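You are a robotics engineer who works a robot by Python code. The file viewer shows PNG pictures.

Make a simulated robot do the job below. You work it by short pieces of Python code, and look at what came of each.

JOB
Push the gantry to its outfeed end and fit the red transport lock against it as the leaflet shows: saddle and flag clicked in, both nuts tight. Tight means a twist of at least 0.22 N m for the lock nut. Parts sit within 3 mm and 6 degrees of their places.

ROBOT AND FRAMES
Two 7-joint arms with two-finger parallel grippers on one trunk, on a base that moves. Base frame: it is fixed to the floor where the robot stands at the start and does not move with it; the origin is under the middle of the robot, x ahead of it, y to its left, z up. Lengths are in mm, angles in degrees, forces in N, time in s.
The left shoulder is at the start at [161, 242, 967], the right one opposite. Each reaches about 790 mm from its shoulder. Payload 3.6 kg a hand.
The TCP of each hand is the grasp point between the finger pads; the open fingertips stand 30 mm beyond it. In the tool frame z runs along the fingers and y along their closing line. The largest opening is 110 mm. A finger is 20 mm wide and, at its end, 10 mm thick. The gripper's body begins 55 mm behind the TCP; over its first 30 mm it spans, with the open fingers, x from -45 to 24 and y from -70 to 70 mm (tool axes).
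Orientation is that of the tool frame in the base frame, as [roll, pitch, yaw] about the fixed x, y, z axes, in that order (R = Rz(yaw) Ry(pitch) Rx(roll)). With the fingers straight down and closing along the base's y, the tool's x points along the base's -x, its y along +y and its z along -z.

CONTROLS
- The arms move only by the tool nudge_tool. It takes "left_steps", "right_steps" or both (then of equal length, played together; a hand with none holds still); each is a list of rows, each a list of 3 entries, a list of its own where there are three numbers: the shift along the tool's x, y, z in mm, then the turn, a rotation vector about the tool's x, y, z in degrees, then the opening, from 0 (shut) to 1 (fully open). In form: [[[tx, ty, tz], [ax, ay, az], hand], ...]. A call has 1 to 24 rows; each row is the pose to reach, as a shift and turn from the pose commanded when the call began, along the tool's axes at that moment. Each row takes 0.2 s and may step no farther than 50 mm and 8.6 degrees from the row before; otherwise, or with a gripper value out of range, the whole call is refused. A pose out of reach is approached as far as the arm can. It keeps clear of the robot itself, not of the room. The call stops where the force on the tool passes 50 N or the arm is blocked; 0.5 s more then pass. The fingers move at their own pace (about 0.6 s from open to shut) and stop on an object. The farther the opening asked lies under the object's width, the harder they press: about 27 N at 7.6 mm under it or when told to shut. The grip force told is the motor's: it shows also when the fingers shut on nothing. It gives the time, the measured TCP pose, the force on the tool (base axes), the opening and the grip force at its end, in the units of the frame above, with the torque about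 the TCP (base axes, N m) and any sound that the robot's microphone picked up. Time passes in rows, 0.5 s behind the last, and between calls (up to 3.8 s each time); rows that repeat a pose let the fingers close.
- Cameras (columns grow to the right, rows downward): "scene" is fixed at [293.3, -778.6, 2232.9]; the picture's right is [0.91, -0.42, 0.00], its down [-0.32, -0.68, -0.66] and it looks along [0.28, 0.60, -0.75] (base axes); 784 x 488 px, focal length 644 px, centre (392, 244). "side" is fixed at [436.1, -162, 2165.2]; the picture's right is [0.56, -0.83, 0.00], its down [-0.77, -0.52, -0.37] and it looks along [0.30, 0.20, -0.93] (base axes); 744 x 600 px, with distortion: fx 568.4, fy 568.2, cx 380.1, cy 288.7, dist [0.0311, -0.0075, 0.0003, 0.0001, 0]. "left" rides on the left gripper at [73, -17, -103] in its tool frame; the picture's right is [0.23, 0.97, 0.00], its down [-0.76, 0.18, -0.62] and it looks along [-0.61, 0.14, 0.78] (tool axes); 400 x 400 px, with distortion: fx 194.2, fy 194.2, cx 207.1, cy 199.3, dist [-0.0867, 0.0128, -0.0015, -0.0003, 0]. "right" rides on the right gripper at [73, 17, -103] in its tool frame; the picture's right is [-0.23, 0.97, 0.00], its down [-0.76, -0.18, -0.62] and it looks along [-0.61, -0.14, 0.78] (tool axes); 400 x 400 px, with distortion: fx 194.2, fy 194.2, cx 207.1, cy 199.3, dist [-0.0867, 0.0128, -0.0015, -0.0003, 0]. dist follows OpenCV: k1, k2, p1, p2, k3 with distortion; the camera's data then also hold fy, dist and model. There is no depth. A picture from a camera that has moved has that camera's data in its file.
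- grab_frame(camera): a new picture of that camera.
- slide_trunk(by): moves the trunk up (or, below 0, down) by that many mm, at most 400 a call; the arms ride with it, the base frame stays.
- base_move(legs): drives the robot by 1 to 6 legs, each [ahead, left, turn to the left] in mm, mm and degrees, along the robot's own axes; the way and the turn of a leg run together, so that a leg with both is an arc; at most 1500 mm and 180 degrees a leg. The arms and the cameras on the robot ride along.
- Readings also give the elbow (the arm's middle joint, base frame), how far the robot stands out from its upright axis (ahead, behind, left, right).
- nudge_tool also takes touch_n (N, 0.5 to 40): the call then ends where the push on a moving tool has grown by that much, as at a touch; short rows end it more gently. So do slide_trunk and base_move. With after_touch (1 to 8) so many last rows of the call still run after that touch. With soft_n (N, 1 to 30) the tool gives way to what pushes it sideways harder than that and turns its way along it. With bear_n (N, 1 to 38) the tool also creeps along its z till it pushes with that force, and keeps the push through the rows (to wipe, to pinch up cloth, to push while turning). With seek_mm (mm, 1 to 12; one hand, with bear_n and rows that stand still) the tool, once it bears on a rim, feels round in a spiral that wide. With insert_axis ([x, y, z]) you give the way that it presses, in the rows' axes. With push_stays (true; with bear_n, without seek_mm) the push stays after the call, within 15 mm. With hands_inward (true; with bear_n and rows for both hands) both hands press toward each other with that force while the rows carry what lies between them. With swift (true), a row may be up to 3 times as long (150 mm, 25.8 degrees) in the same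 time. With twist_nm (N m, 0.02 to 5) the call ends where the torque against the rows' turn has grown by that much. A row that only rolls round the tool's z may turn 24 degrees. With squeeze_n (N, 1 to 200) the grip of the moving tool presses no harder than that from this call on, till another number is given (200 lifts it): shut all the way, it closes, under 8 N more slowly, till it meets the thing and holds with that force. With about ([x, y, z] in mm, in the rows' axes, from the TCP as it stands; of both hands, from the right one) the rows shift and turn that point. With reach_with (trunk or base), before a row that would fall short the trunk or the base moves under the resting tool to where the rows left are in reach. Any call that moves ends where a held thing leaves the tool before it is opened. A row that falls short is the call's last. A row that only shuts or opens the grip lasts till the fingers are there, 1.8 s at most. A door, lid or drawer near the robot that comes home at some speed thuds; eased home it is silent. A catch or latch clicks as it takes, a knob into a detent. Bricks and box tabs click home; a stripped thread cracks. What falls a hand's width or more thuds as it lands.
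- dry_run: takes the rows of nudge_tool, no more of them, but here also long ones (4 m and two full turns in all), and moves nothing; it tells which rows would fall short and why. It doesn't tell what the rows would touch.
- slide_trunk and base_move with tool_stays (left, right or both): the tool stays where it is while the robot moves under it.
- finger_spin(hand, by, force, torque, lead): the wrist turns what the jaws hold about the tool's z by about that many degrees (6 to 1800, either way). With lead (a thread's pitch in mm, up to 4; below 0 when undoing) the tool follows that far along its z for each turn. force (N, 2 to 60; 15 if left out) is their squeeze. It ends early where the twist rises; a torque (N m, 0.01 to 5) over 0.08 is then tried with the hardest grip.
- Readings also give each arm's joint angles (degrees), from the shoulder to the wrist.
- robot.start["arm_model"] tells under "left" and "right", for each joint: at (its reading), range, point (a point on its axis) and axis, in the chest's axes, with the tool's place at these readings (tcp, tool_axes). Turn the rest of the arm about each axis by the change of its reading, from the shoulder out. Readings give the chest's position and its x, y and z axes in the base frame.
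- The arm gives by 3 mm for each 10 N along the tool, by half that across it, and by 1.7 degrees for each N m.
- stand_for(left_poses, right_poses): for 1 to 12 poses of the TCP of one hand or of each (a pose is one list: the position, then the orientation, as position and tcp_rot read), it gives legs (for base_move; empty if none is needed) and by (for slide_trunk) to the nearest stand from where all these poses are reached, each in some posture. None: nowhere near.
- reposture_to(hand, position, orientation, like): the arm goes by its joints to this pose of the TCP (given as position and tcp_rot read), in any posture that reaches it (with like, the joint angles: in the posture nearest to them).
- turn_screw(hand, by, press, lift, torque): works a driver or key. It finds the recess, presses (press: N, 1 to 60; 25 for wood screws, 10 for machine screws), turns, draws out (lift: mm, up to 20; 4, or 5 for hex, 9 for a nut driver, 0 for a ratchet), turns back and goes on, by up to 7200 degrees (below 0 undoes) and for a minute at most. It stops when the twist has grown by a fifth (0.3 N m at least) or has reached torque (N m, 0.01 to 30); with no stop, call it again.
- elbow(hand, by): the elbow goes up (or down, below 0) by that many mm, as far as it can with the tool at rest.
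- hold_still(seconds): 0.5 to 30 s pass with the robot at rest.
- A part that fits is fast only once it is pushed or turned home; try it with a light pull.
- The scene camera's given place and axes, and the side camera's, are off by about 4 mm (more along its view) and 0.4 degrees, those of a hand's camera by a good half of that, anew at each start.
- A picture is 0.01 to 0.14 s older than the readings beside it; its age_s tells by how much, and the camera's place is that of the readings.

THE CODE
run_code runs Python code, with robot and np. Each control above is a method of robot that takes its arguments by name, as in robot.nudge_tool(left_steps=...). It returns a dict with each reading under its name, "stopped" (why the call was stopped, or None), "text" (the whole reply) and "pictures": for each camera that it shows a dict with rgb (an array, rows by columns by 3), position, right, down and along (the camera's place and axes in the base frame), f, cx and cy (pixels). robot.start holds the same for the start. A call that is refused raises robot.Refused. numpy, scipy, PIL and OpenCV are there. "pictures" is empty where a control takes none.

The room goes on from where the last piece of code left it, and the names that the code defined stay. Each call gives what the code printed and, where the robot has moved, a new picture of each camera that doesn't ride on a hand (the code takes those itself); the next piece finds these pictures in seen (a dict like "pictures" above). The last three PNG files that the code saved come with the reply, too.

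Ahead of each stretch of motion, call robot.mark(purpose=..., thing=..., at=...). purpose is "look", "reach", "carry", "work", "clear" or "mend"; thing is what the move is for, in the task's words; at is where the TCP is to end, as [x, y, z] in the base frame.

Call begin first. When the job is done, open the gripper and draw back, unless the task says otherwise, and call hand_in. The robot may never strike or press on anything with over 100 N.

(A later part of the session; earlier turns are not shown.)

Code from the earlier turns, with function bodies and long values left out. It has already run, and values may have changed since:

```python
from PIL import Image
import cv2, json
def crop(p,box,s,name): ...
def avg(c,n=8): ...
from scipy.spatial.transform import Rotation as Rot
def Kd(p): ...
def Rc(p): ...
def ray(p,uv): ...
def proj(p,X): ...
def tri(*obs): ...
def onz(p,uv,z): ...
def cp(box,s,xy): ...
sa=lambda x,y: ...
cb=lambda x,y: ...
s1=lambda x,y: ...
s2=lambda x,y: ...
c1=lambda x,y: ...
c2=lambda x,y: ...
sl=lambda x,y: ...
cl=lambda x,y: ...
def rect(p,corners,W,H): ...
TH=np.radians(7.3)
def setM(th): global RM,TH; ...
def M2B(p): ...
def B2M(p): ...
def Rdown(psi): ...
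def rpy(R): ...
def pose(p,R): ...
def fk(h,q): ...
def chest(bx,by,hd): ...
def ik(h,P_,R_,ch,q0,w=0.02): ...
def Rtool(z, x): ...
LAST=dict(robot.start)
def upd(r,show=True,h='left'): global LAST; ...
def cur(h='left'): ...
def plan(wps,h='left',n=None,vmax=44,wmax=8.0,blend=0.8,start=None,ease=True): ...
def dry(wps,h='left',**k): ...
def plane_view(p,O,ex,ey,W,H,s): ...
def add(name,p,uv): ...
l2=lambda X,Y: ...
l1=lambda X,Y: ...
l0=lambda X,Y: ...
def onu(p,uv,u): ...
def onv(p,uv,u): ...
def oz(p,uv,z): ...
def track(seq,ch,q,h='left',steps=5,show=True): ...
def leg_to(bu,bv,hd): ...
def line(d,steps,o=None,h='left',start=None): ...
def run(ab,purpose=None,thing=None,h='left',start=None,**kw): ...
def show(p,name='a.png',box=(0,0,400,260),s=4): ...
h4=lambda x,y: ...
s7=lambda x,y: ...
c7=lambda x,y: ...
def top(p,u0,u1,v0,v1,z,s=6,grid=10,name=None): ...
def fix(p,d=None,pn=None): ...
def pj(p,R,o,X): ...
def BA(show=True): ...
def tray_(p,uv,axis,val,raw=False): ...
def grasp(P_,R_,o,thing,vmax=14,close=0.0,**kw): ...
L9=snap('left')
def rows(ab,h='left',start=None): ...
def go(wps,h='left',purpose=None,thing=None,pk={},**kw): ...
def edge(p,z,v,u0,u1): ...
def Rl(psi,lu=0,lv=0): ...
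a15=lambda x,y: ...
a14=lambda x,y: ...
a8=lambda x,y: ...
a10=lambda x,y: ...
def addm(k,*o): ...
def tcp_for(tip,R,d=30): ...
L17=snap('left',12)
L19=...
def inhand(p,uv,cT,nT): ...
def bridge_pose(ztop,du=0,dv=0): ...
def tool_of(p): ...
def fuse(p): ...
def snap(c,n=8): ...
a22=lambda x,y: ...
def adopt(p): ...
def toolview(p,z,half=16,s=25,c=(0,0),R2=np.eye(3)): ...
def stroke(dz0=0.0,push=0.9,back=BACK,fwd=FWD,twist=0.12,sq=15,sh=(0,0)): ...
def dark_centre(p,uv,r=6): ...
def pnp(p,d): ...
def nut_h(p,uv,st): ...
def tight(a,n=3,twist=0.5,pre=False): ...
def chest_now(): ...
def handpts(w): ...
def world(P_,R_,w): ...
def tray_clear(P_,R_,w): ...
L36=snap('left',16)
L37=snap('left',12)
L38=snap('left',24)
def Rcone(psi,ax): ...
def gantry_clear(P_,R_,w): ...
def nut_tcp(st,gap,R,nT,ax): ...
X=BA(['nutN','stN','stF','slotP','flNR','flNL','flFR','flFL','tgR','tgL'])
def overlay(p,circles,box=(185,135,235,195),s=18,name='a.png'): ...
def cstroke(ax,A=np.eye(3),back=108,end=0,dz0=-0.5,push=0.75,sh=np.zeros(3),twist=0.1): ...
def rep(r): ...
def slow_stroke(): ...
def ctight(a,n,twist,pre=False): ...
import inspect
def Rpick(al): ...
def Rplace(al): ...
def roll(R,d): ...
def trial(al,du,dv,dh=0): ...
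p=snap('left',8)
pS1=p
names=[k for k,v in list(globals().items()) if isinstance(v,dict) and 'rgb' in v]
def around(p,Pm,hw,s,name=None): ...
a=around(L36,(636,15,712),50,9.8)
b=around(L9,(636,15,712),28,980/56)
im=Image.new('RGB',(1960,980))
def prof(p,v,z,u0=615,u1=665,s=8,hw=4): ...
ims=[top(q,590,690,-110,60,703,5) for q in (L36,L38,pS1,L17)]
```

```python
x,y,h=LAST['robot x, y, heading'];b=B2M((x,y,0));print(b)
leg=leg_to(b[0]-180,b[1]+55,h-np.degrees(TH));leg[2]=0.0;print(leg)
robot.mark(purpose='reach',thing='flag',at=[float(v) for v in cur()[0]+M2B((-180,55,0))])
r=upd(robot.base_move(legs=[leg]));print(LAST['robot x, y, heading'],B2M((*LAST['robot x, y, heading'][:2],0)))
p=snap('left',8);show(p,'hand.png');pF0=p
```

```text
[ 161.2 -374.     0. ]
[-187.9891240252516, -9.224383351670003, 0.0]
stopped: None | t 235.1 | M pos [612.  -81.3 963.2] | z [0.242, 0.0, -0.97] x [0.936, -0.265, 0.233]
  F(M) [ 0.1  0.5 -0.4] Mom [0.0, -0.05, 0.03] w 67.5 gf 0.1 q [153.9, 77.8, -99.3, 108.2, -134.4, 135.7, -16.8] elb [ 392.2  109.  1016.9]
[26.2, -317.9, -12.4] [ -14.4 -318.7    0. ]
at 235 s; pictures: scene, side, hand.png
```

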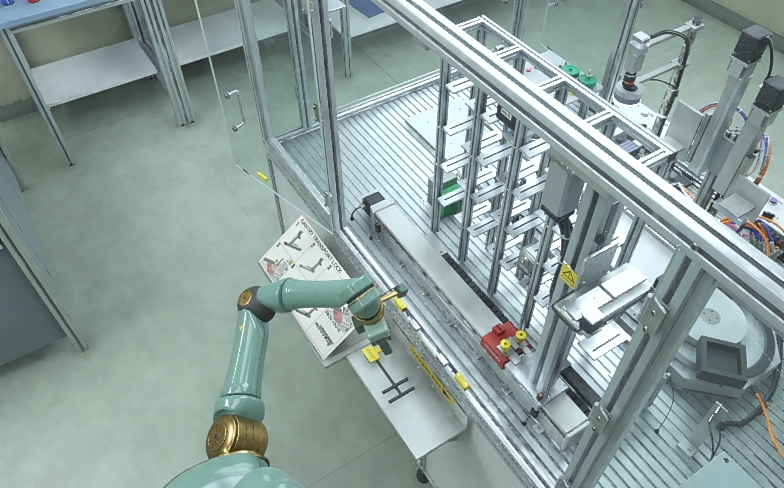

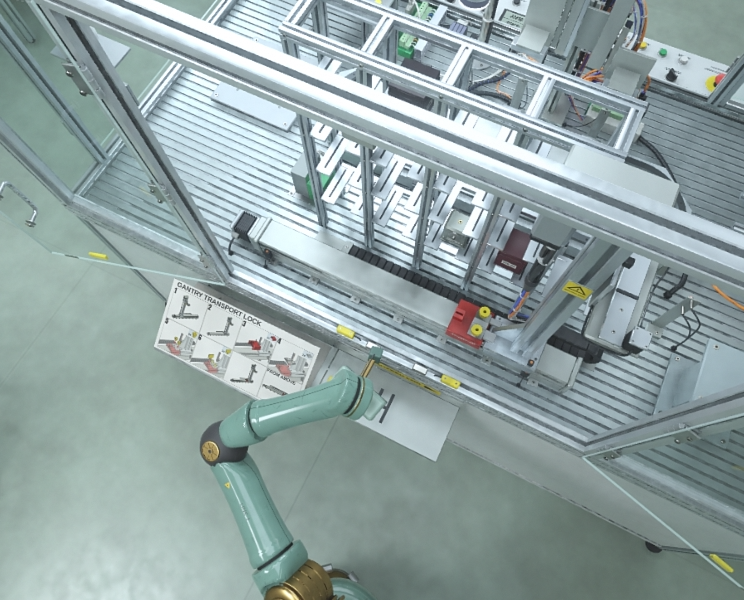

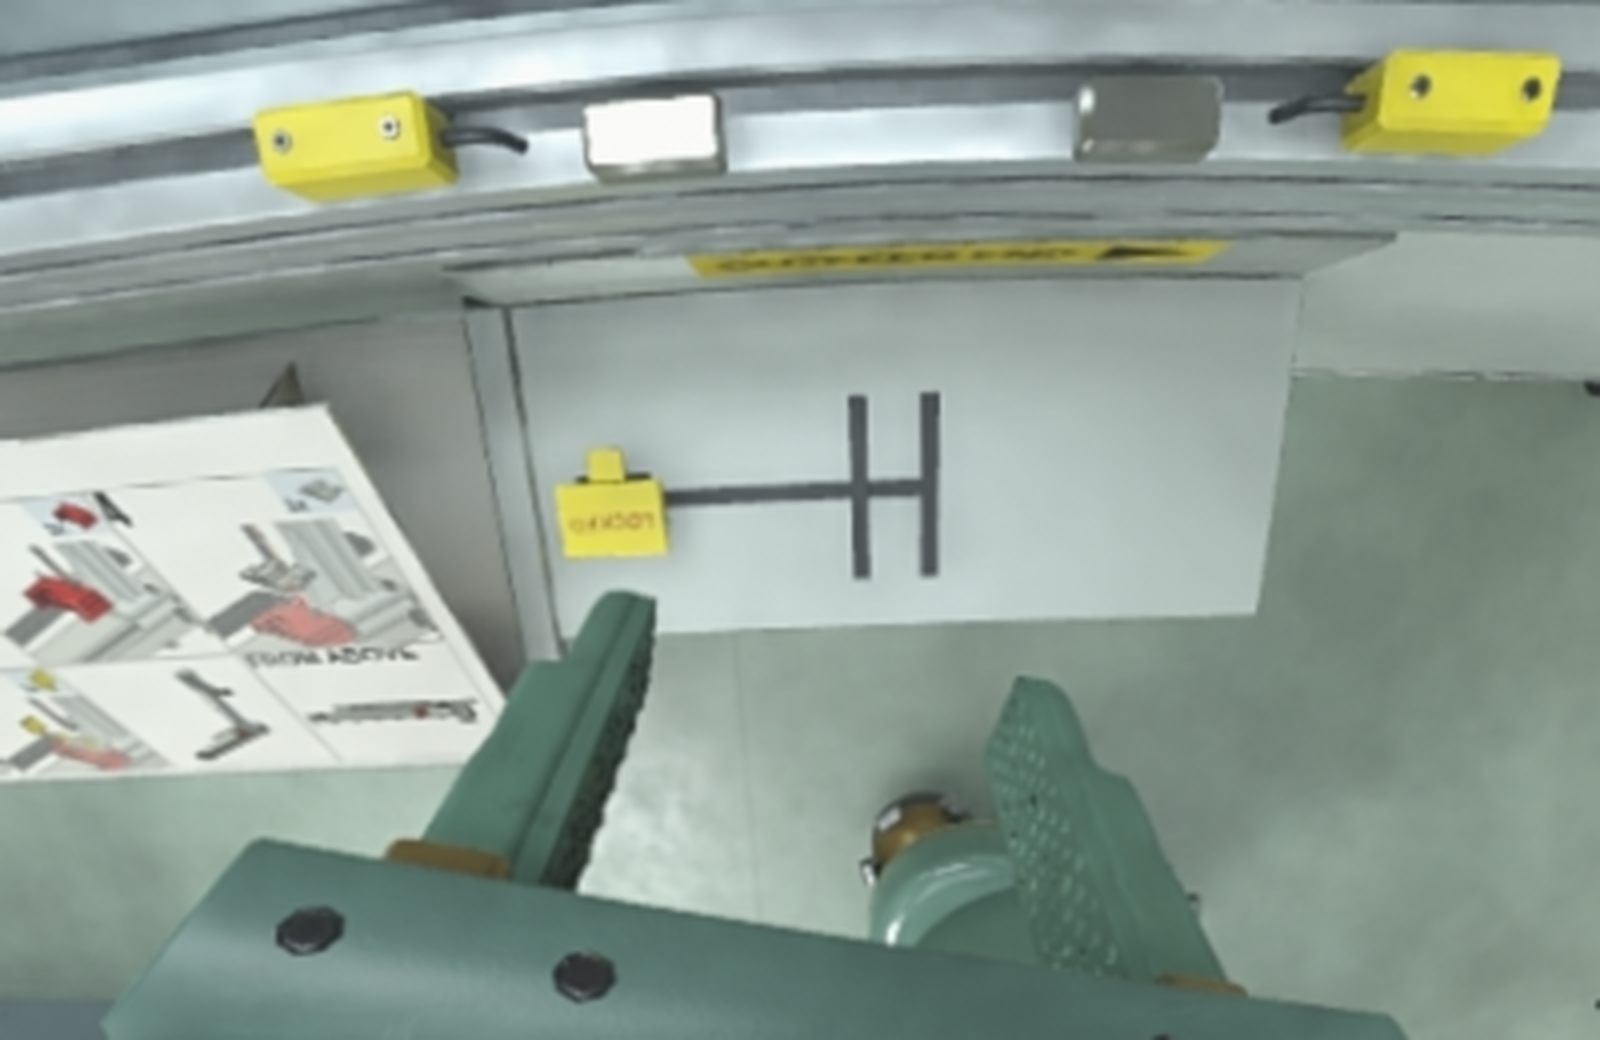

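```python
for nm,xy in [('flNL',(564,558)),('flNR',(668,553)),('flFL',(556,487)),('flFR',(661,482)),('ysw2',(1421,86)),('ysw1',(1532,89)),('trayNR',(1257,612))]:
    z=B2M(X[nm])[2];print(nm,oz(pF0,h4(*xy),z),B2M(X[nm]))
AL=50;Rp=Rpick(AL);Rq=Rplace(AL)
Pp=tcp_for((633,18,714),Rp,26);print(Pp,tray_clear(Pp,Rp,62))
pre=Pp+[-22,0,30]
wps=[((595,-35,850),roll(Rpick(35),-70),0.6),(pre,Rp,0.58)]
ab=dry(wps,wmax=8.3)
for p_,R_,o in ab[::2]+ab[-1:]: print(B2M(p_),tray_clear(B2M(p_),R_,o*110),B2M(R_[:,0]))
dry(wps+[(Pp,Rp,0.58)],wmax=8.4);
```

```text
flNL [621.5  42.5 719.3] [620.2  40.7 719.3]
flNR [621.   -5.  716.1] [621.3  -6.1 716.1]
flFL [652.2  41.9 717.2] [651.8  42.2 717.2]
flFR [651.7  -5.5 716.9] [652.   -5.3 716.9]
ysw2 [ 741.  -225.1  861.3] [ 740.7 -225.3  861.3]
ysw1 [ 741.  -253.1  861.2] [ 740.6 -253.4  861.2]
trayNR [ 582.9 -289.5  700. ] [ 580.6 -290.   700. ]
[613.1  18.  730.7] (np.float64(85.0), np.float64(9.0), np.float64(3.8))
23 rows: every row is in reach
[611.2 -79.8 959.3] (np.float64(90.2), np.float64(119.5), np.float64(224.0)) [ 0.9 -0.3  0.2]
[608.7 -72.8 942.2] (np.float64(83.7), np.float64(109.7), np.float64(202.6)) [ 0.8 -0.5  0.2]
[605.9 -65.2 923.5] (np.float64(78.5), np.float64(103.5), np.float64(180.0)) [ 0.6 -0.7  0.2]
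[603.2 -57.6 905.1] (np.float64(76.6), np.float64(101.1), np.float64(159.0)) [ 0.4 -0.9  0.1]
[600.4 -50.  886.4] (np.float64(77.7), np.float64(105.0), np.float64(139.0)) [ 0.2 -1.   0. ]
[597.6 -42.3 867.7] (np.float64(80.9), np.float64(102.2), np.float64(118.8)) [-0.1 -1.  -0.1]
[595.2 -33.8 848.8] (np.float64(83.2), np.float64(81.0), np.float64(99.1)) [-0.3 -0.9 -0.2]
[594.1 -22.5 829. ] (np.float64(86.9), np.float64(58.9), np.float64(80.9)) [-0.5 -0.8 -0.4]
[593.2 -10.7 809. ] (np.float64(92.2), np.float64(39.3), np.float64(64.9)) [-0.6 -0.6 -0.5]
[592.3   1.2 789.1] (np.float64(99.2), np.float64(23.5), np.float64(51.0)) [-0.6 -0.4 -0.7]
[591.5  13.  769.1] (np.float64(103.4), np.float64(11.8), np.float64(38.6)) [-0.7 -0.1 -0.7]
[591.1  18.  760.7] (np.float64(107.0), np.float64(8.1), np.float64(33.8)) [-0.6 -0.  -0.8]
[591.1  18.  760.7] (np.float64(107.0), np.float64(8.1), np.float64(33.8)) [-0.6 -0.  -0.8]
23 rows: every row is in reach
at 235 s; pictures: scene, side
```

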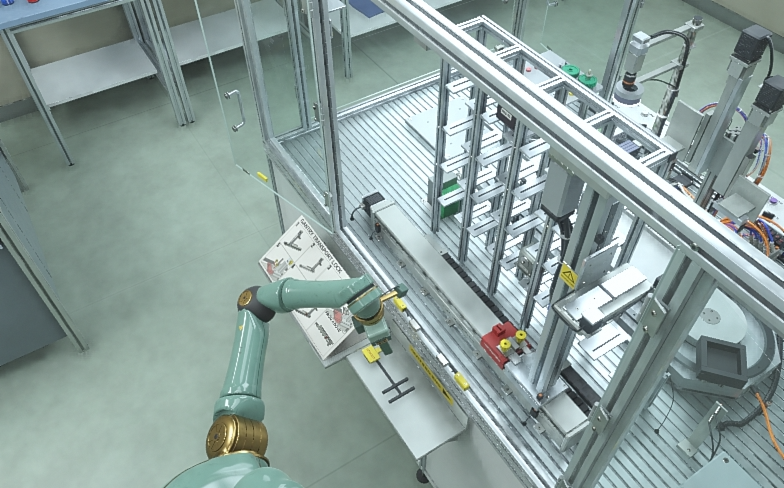

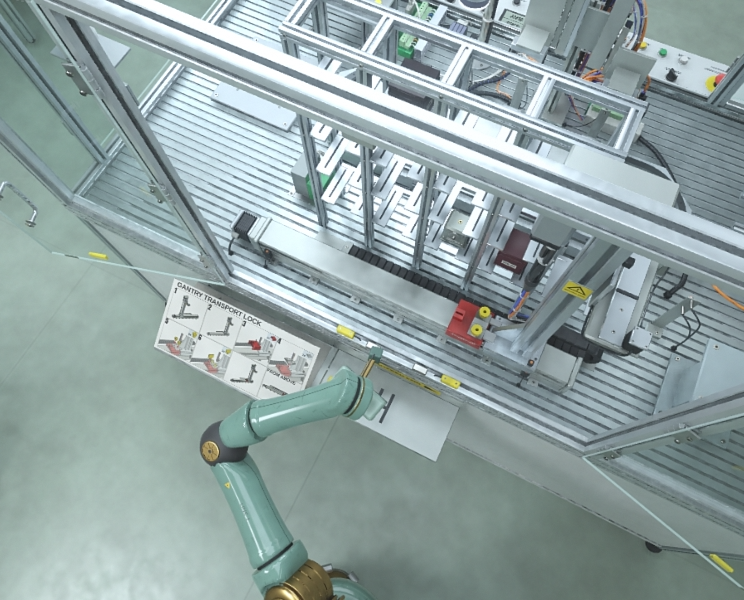

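```python
wps=[((595,-35,850),roll(Rpick(35),-70),0.58),(pre,Rp,0.55)]
r=go(wps,purpose='reach',thing='flag',pk=dict(wmax=8.3))
pF1=snap('left',8);show(pF1,'hand.png')
```

```text
stopped: None | t 239.9 | M pos [590.1  18.7 759.8] | z [0.764, -0.003, -0.645] x [-0.645, -0.002, -0.764]
  F(M) [ 0.  -0.7  0.1] Mom [-0.01, 0.02, -0.03] w 61.9 gf 0.1 q [127.1, 120.4, -114.7, 134.1, -155.8, 55.3, -142.8] elb [193.6 162.2 915.3]
  extra {"left joints allow a turn about the tool's z of": [50.0, -350.0]}
at 240 s; pictures: scene, side, hand.png
```

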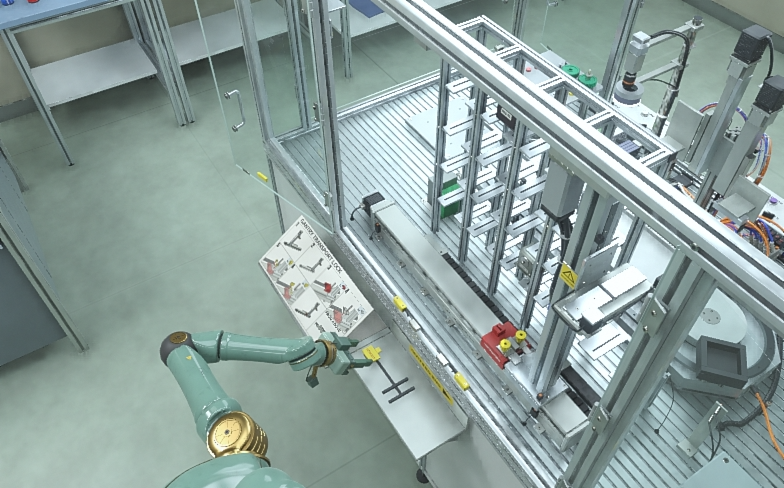

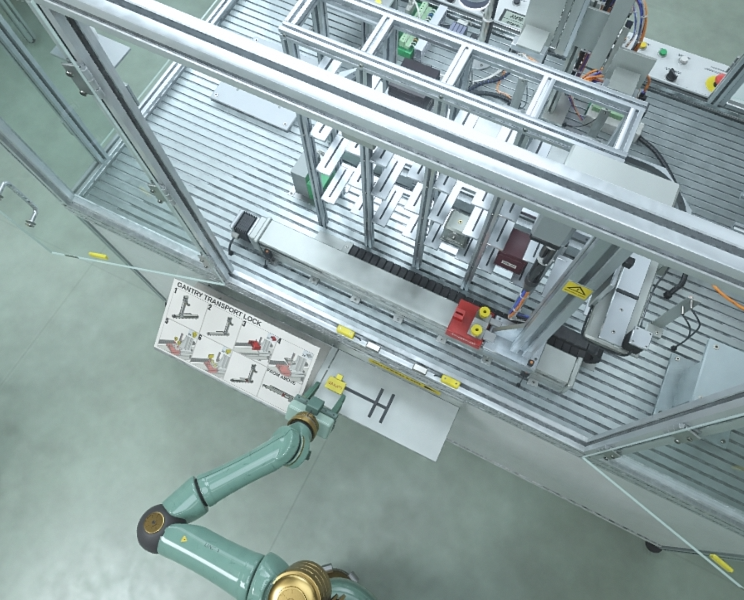

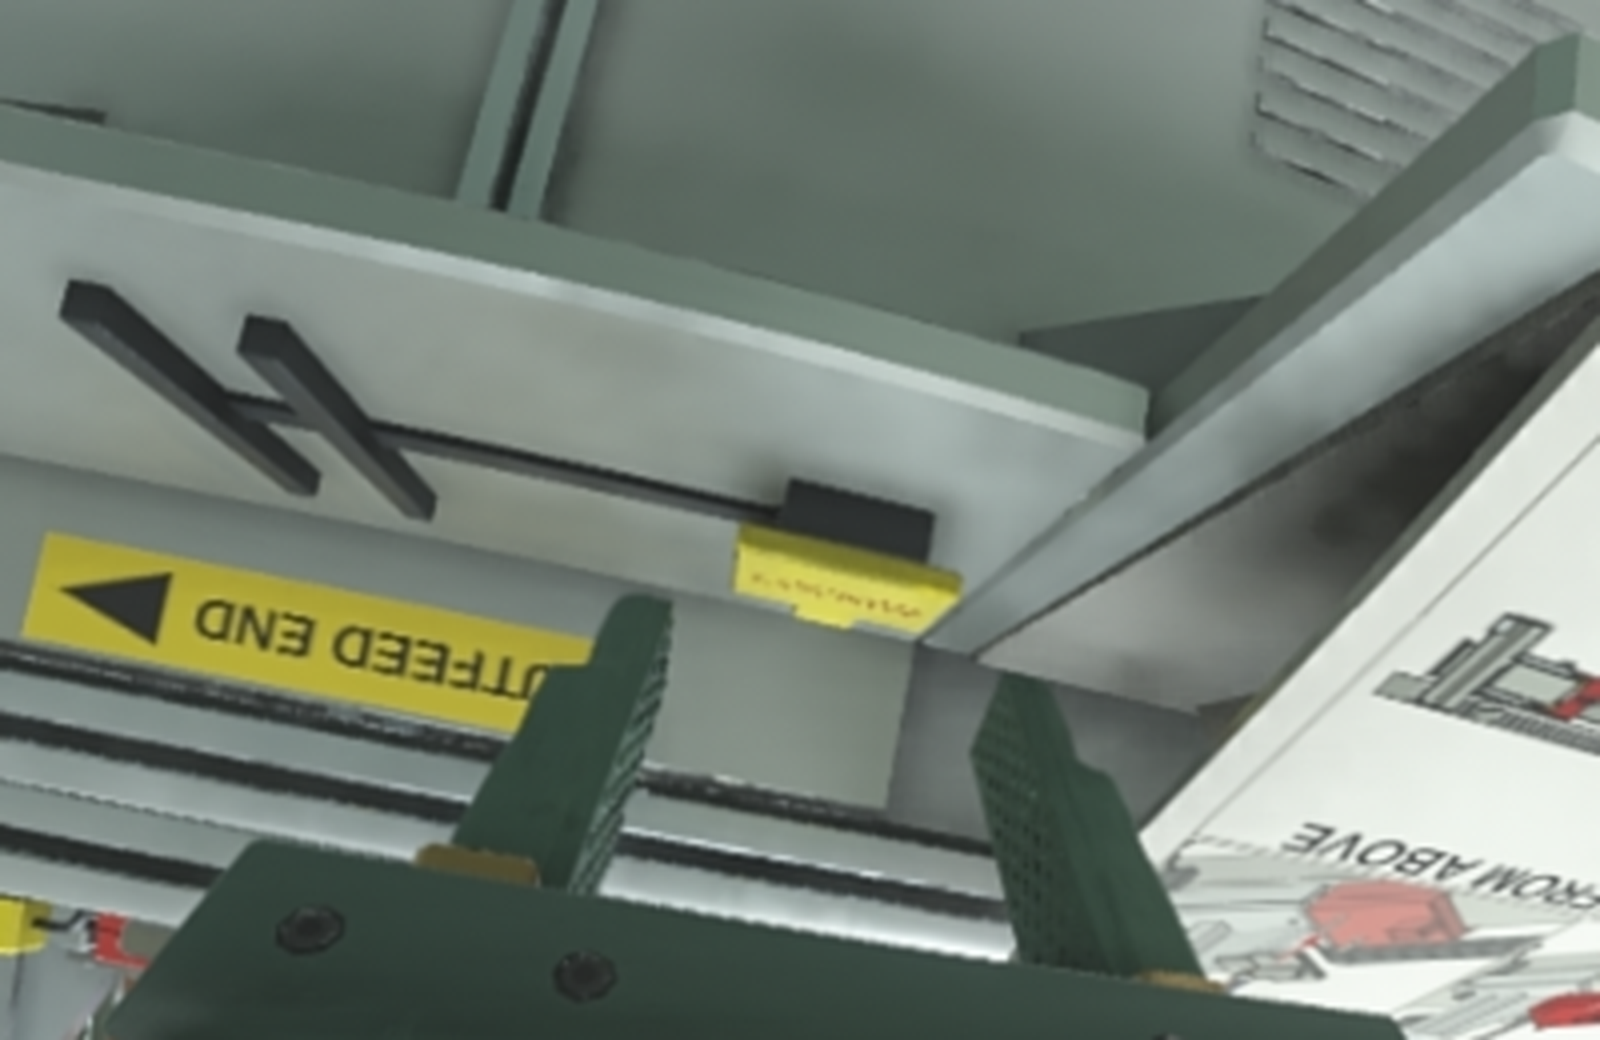

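```python
def front(p,u,v0,v1,z0,z1,s=12,grid=5,name=None):
    im=plane_view(fix(p),M2B((u,v1,z1)),M2B((0,-1,0)),np.array([0,0,-1.]),v1-v0,z1-z0,s).copy()
    for z in range(int(np.ceil(z0/grid))*grid,int(z1)+1,grid):
        y=int(round((z1-z)*s));cv2.putText(im,str(z),(0,y),0,.45,(0,0,255),1)
        for v in range(int(np.ceil(v0/grid))*grid,int(v1)+1,grid): cv2.circle(im,(int(round((v1-v)*s)),y),1,(0,0,255),-1)
    for v in range(int(np.ceil(v0/grid))*grid,int(v1)+1,grid): cv2.putText(im,str(v),(int((v1-v)*s)-12,12),0,.4,(0,0,255),1)
    if name: Image.fromarray(im).save(name)
    return im
front(pF1,620.8,-25,75,690,740,14,name='a.png')
print(onu(pF1,h4(1143,447),581),onv(pF1,h4(1535,118),54),onv(pF1,h4(1545,150),57),onv(pF1,h4(1143,836),76),onv(pF1,h4(1598,348),76))
print(tray_(pF1,h4(672,603),1,-31),tray_(pF1,h4(1003,675),1,31),tray_(pF1,h4(972,750),1,31))
```

```text
[581.   59.5 696.4] [509.   54.  703.6] [510.5  57.  703.9] [591.4  76.  760.2] [519.6  76.  709.9]
[ 13.5 -31.   21.2] [10.5 31.  26.6] [-7.1 31.  26.5]
at 240 s; pictures: a.png
```

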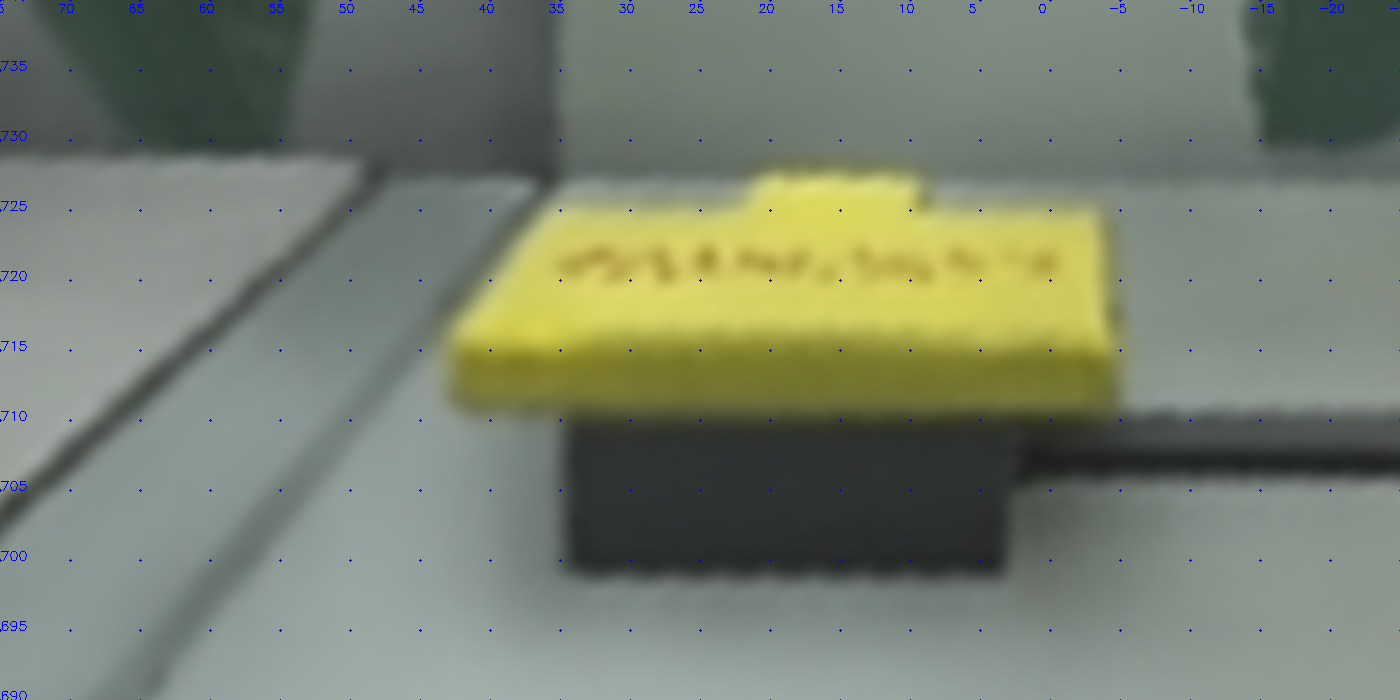

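```python
Pp=tcp_for((634.5,19,713.1),Rp,25.3);print(Pp)
r=grasp(Pp,Rp,0.55,'flag',vmax=12)
pF2=snap('left',8);show(pF2,'hand.png');front(pF2,620.8,-25,75,690,740,14,name='a.png');
```

```text
[615.1  19.  729.4]
stopped: None | t 242.3 | M pos [617.   19.5 731.3] | z [0.766, 0.003, -0.643] x [-0.643, 0.002, -0.766]
  F(M) [-1.4  0.3  0.1] Mom [0.02, -0.0, 0.0] w 46.6 gf 27.0 q [129.1, 114.5, -122.1, 127.8, -161.2, 51.1, -135.7] elb [226.7 163.3 914.7]
  extra {"left joints allow a turn about the tool's z of": [40.0, -340.0]}
at 242 s; pictures: scene, side, hand.png, a.png
```

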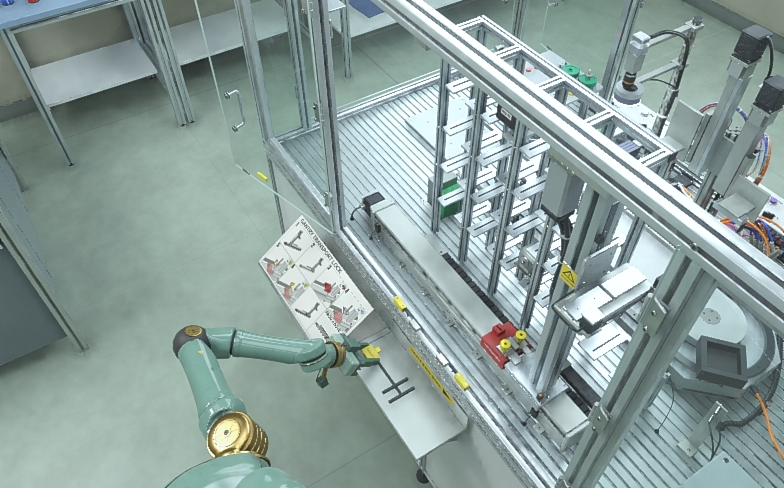

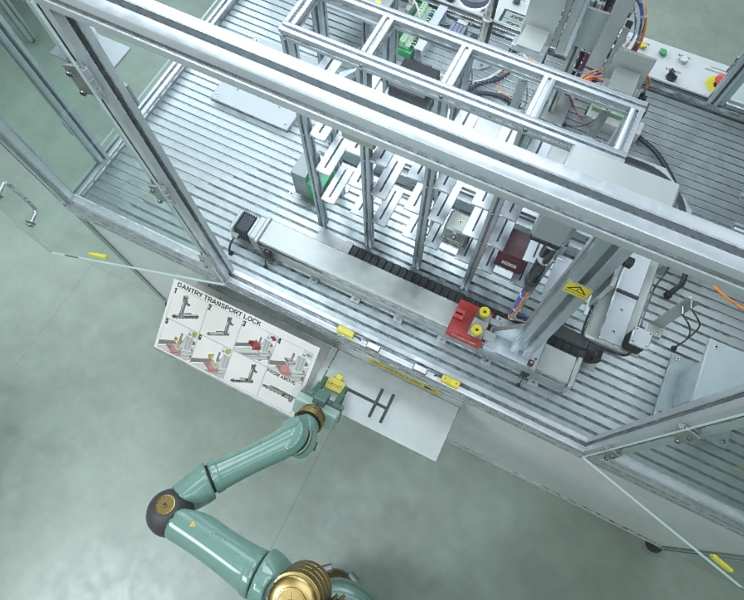

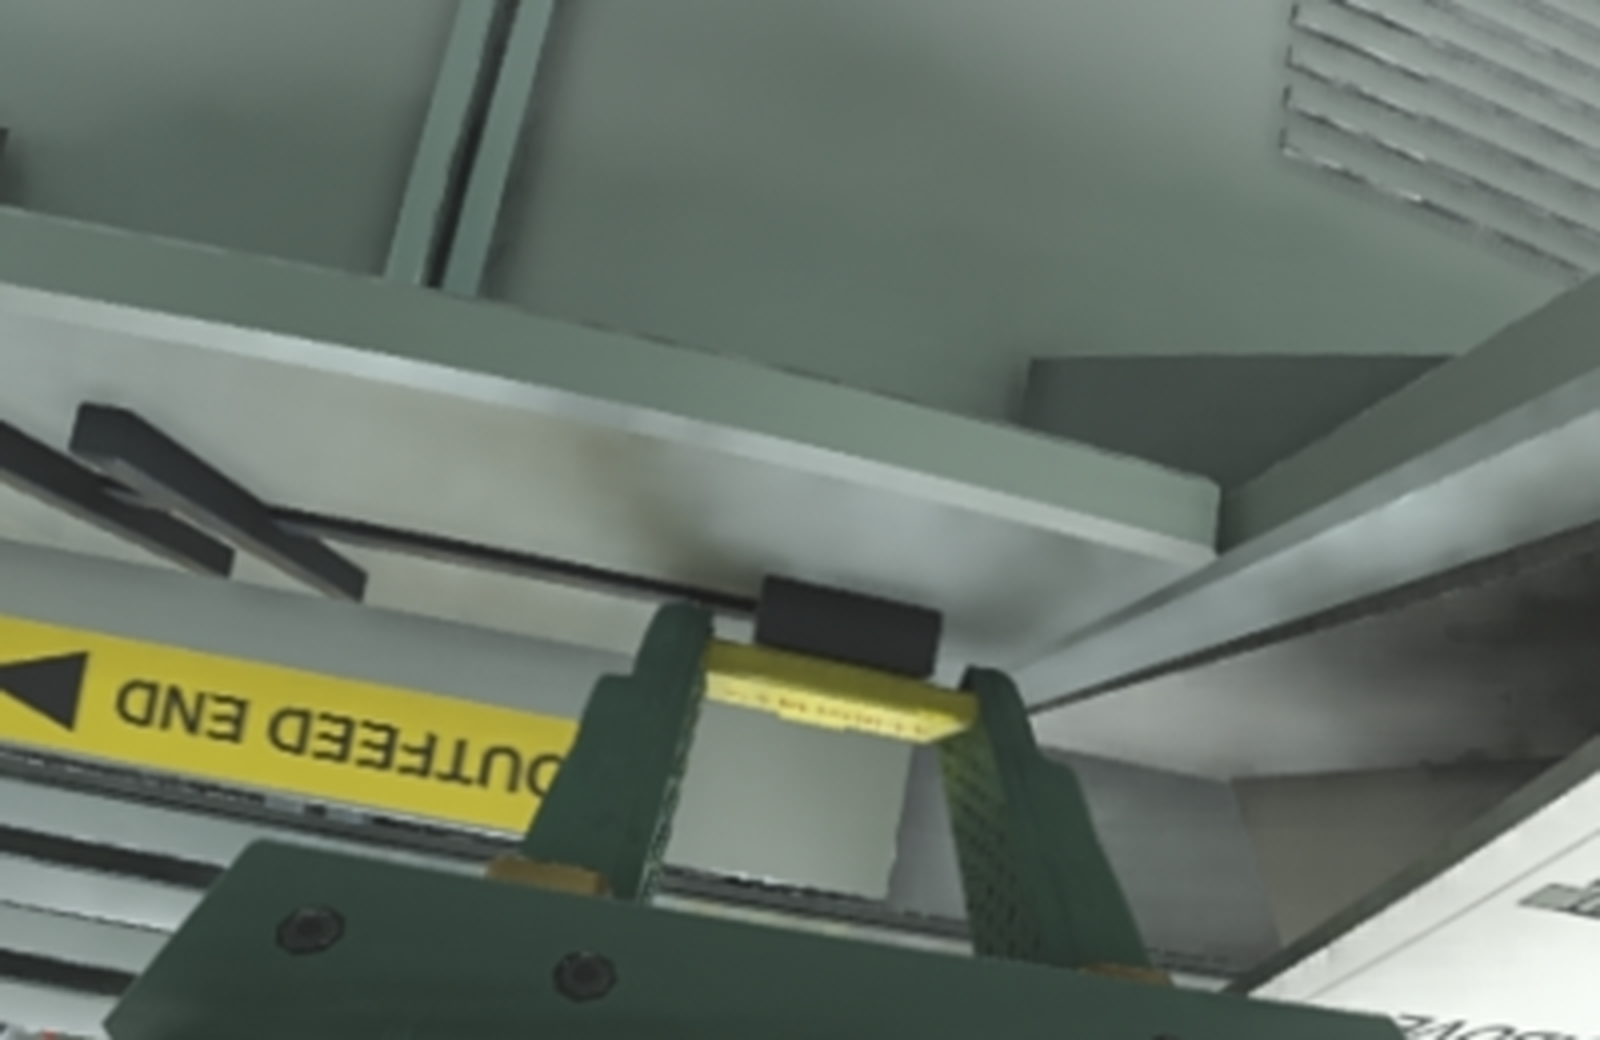

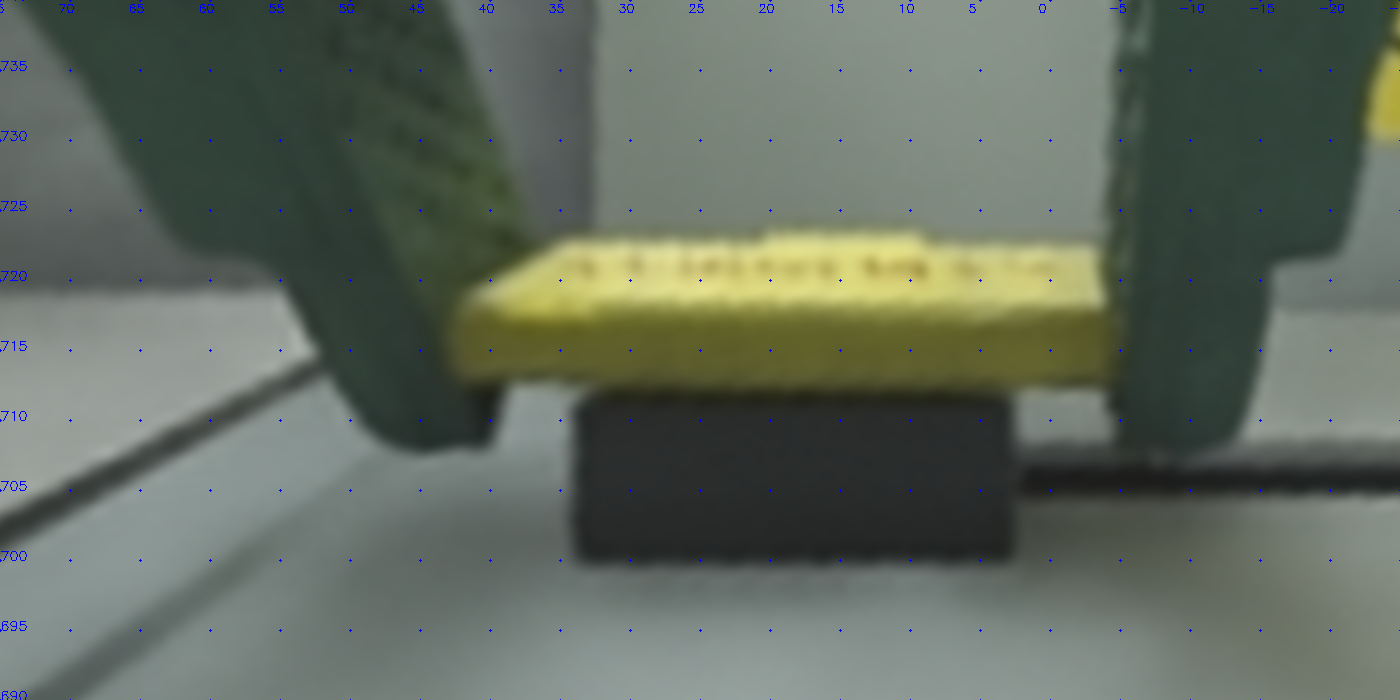

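```python
P0,R0_=cur();print(B2M(P0),B2M(fix(pF2)['position']))
def toT(Pm): return R0_.T@(M2B(Pm)-P0)
tipT=toT((666.4,19,715.3));FR=R0_.T@RM   # flag axes (u=tongue, v=width, z=face) in the tool
print(tipT)
flagM=[(620.8,-5,717.7),(620.8,43,717.7),(652.4,43,717.7),(652.4,27,717.2),(666.4,27,717.2),(666.4,11,717.2),(652.4,11,717.2),(652.4,-5,717.7),(620.8,-5,712.7),(620.8,43,712.7)]
flagT=np.array([toT(q) for q in flagM])
Ft=RM@np.array([[0,0,-1],[0,-1,0],[-1,0,0.]]).T   # wanted flag axes
Rq=Ft@FR.T; slot=B2M(X['slotP'])
def tcp_tip(tip,R): return np.array(tip,float)-B2M(R@tipT)
hov=tcp_tip(slot+[0,0,14],Rq);seat=tcp_tip(slot+[0,0,-14],Rq);print(hov,seat,gantry_clear(seat,Rq,47),gantry_clear(seat,Rq,58))
from scipy.interpolate import CubicSpline
Pm=B2M(P0)
kn=[0,1,2,3,6,11,16,20,22,23,24]
pts=[Pm,Pm+[0,0,7],Pm+[0,-1,24],Pm+[0,-6,45],(628,-22,845),(690,-95,945),(785,-160,992),hov+[-18,5,20],hov+[-3,1,8],hov+[-.5,0,2.5],hov]
cs=CubicSpline(kn,np.array(pts,float))
st=np.r_[0,3,6,[8.42]*19,7,4];th=np.cumsum(st)/st.sum()
rv=Rot.from_matrix(R0_.T@Rq).as_rotvec();an=np.linalg.norm(rv);ax=rv/an
if ax[2]>0: ax=-ax;an=2*np.pi-an
print(ax,np.degrees(an))
ab=[(M2B(cs(i+1)),R0_@Rot.from_rotvec(ax*an*th[i]).as_matrix(),0.0) for i in range(24)]
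for p_,R_,o in ab:
    W=np.array([B2M(p_+R_@q) for q in flagT]);print(B2M(p_),[float(x) for x in tray_clear(B2M(p_),R_,47)],gantry_clear(B2M(p_),R_,47),W[:,0].max().round(),W[:,2].min().round())
print(robot.dry_run(left_steps=rows(ab,'left'))['text']);print(rows(ab,'left')[-3:])
```

```text
[617.   18.9 731. ] [491.1   1.6 740.4]
[-19.7   0.1  47.9]
[ 868.  -192.8  972.2] [ 868.  -192.8  944.2] [69.7, 81.4, 55.7, 95.0, 3.3, 3.8] [65.3, 81.4, 50.8, 94.9, 3.3, 3.8]
[-0.1  0.  -1. ] 180.00000000000003
[617.   18.9 738. ] [81.0, 15.6, 10.9] [399.8, 379.2, 234.5, 343.5, 300.9, 230.0] 666.0 720.0
[617.   17.9 755. ] [79.8, 16.0, 26.9] [398.7, 378.3, 233.3, 342.3, 299.8, 228.8] 667.0 736.0
[617.   12.9 776. ] [77.4, 20.1, 45.5] [394.7, 374.2, 230.9, 339.9, 295.8, 226.4] 667.0 755.0
[618.6   3.8 798.5] [76.8, 28.8, 64.8] [387.1, 366.3, 226.3, 335.3, 288.1, 221.8] 669.0 775.0
[622.1  -8.3 821.7] [70.5, 41.4, 85.1] [376.6, 355.2, 220.0, 329.0, 277.5, 215.5] 672.0 797.0
[628. -22. 845.] [62.3, 56.6, 105.7] [363.9, 339.6, 211.8, 320.8, 264.3, 207.3] 677.0 818.0
[636.2 -36.3 867.7] [52.1, 73.3, 126.2] [347.5, 322.8, 201.6, 310.6, 247.7, 197.1] 685.0 840.0
[646.8 -50.9 889.5] [40.2, 91.1, 146.1] [329.7, 305.2, 191.1, 298.7, 229.9, 185.2] 694.0 859.0
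[659.4 -65.6 909.9] [39.7, 109.9, 165.2] [307.7, 287.3, 181.1, 285.2, 211.1, 171.7] 705.0 876.0
[673.8 -80.3 928.5] [49.3, 129.4, 182.9] [285.1, 269.3, 175.8, 270.3, 191.6, 156.8] 718.0 893.0
[690. -95. 945.] [41.8, 145.4, 199.0] [262.9, 251.6, 173.8, 254.4, 171.6, 140.9] 733.0 907.0
[ 707.6 -109.5  959. ] [53.2, 155.2, 213.2] [241.2, 230.7, 168.7, 237.4, 151.7, 124.0] 750.0 919.0
[ 726.3 -123.5  970.5] [65.4, 160.2, 225.4] [220.1, 201.1, 149.5, 218.0, 132.3, 104.5] 767.0 929.0
[ 745.7 -136.7  979.7] [74.3, 171.3, 234.3] [200.3, 172.7, 135.2, 198.2, 114.2, 89.4] 784.0 936.0
[ 765.4 -149.   986.9] [81.1, 182.9, 241.1] [175.8, 147.6, 123.5, 178.8, 98.3, 79.3] 802.0 943.0
[ 785. -160.  992.] [86.4, 194.1, 246.4] [147.9, 125.7, 111.0, 159.9, 80.7, 75.6] 819.0 947.0
[ 804.  -169.5  995.2] [90.4, 197.0, 250.4] [124.3, 105.2, 101.5, 142.2, 57.3, 61.1] 835.0 948.0
[ 821.6 -177.3  996.5] [93.0, 199.6, 253.0] [105.1, 93.4, 93.5, 126.2, 36.2, 49.1] 850.0 948.0
[ 837.2 -183.5  995.5] [93.8, 202.3, 253.8] [88.3, 92.1, 86.9, 112.7, 31.7, 42.8] 864.0 946.0
[ 850.  -187.8  992.2] [92.7, 204.5, 252.7] [81.1, 90.3, 81.8, 102.5, 27.2, 41.7] 875.0 942.0
[ 859.3 -190.3  986.6] [89.8, 206.1, 249.8] [80.0, 82.0, 78.1, 96.1, 24.3, 38.8] 883.0 936.0
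[ 865.  -191.8  980.2] [86.4, 208.0, 246.4] [72.4, 79.2, 73.2, 93.5, 20.9, 35.4] 886.0 930.0
[ 867.5 -192.8  974.7] [83.6, 210.4, 243.6] [68.6, 79.7, 69.4, 93.8, 18.1, 32.6] 887.0 925.0
[ 868.  -192.8  972.2] [82.8, 211.4, 242.8] [67.7, 81.4, 68.3, 95.0, 17.3, 31.8] 886.0 923.0
every row is in reach
[[[-350.7548086365655, -209.84876319892857, 29.44121298180263], [-14.801083992593016, 0.422146388585493, -168.3488537221074], 0.0], [[-348.1486461675255, -210.86760364261107, 34.888219621718214], [-15.414219203553781, 0.43963381147635916, -175.32270847447307], 0.0], [[-346.5540836815215, -210.87604629836352, 36.87751577860199], [-15.764582181245657, 0.4496266245568532, -179.30776833296773], 0.0]]
at 242 s; pictures: scene, side
```

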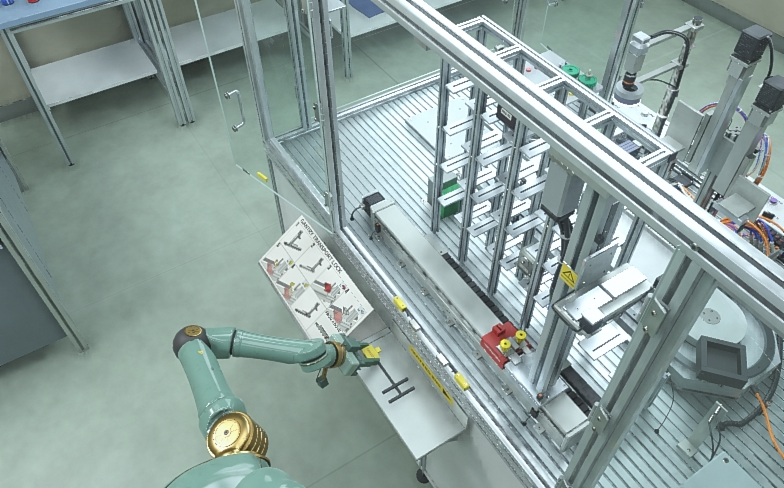

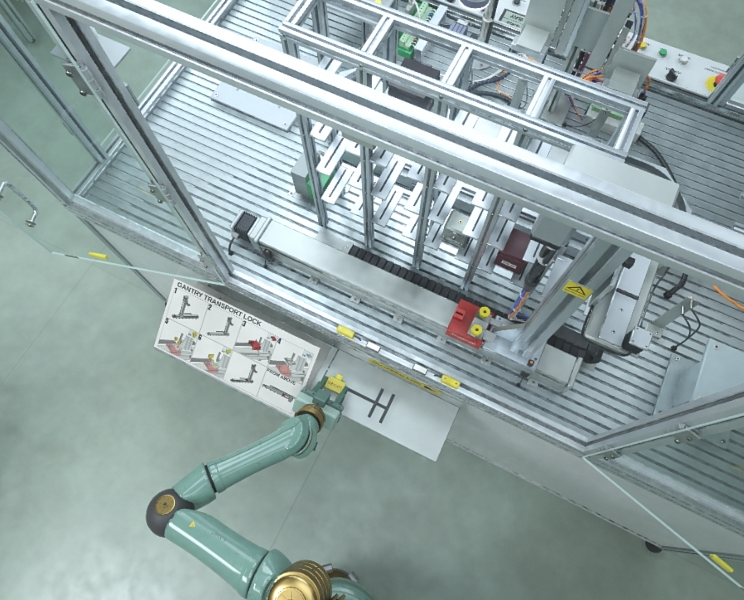

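```python
r=run(ab,'carry','flag')
pF3=snap('left',12);show(pF3,'hand.png')
crop(pF3,(165,140,255,210),16,'a.png')
```

```text
stopped: None | t 247.5 | M pos [ 866.7 -191.1  973.8] | z [0.645, -0.005, -0.764] x [0.764, -0.001, 0.645]
  F(M) [-0.5  0.3 -0.2] Mom [0.02, 0.04, 0.03] w 46.6 gf 26.6 q [126.3, 42.5, -79.8, 59.4, -142.7, 92.9, 7.7] elb [ 512.1  -50.4 1018.4]
  extra {"left joints allow a turn about the tool's z of": [190.0, -170.0]}
at 247 s; pictures: scene, side, hand.png, a.png
```

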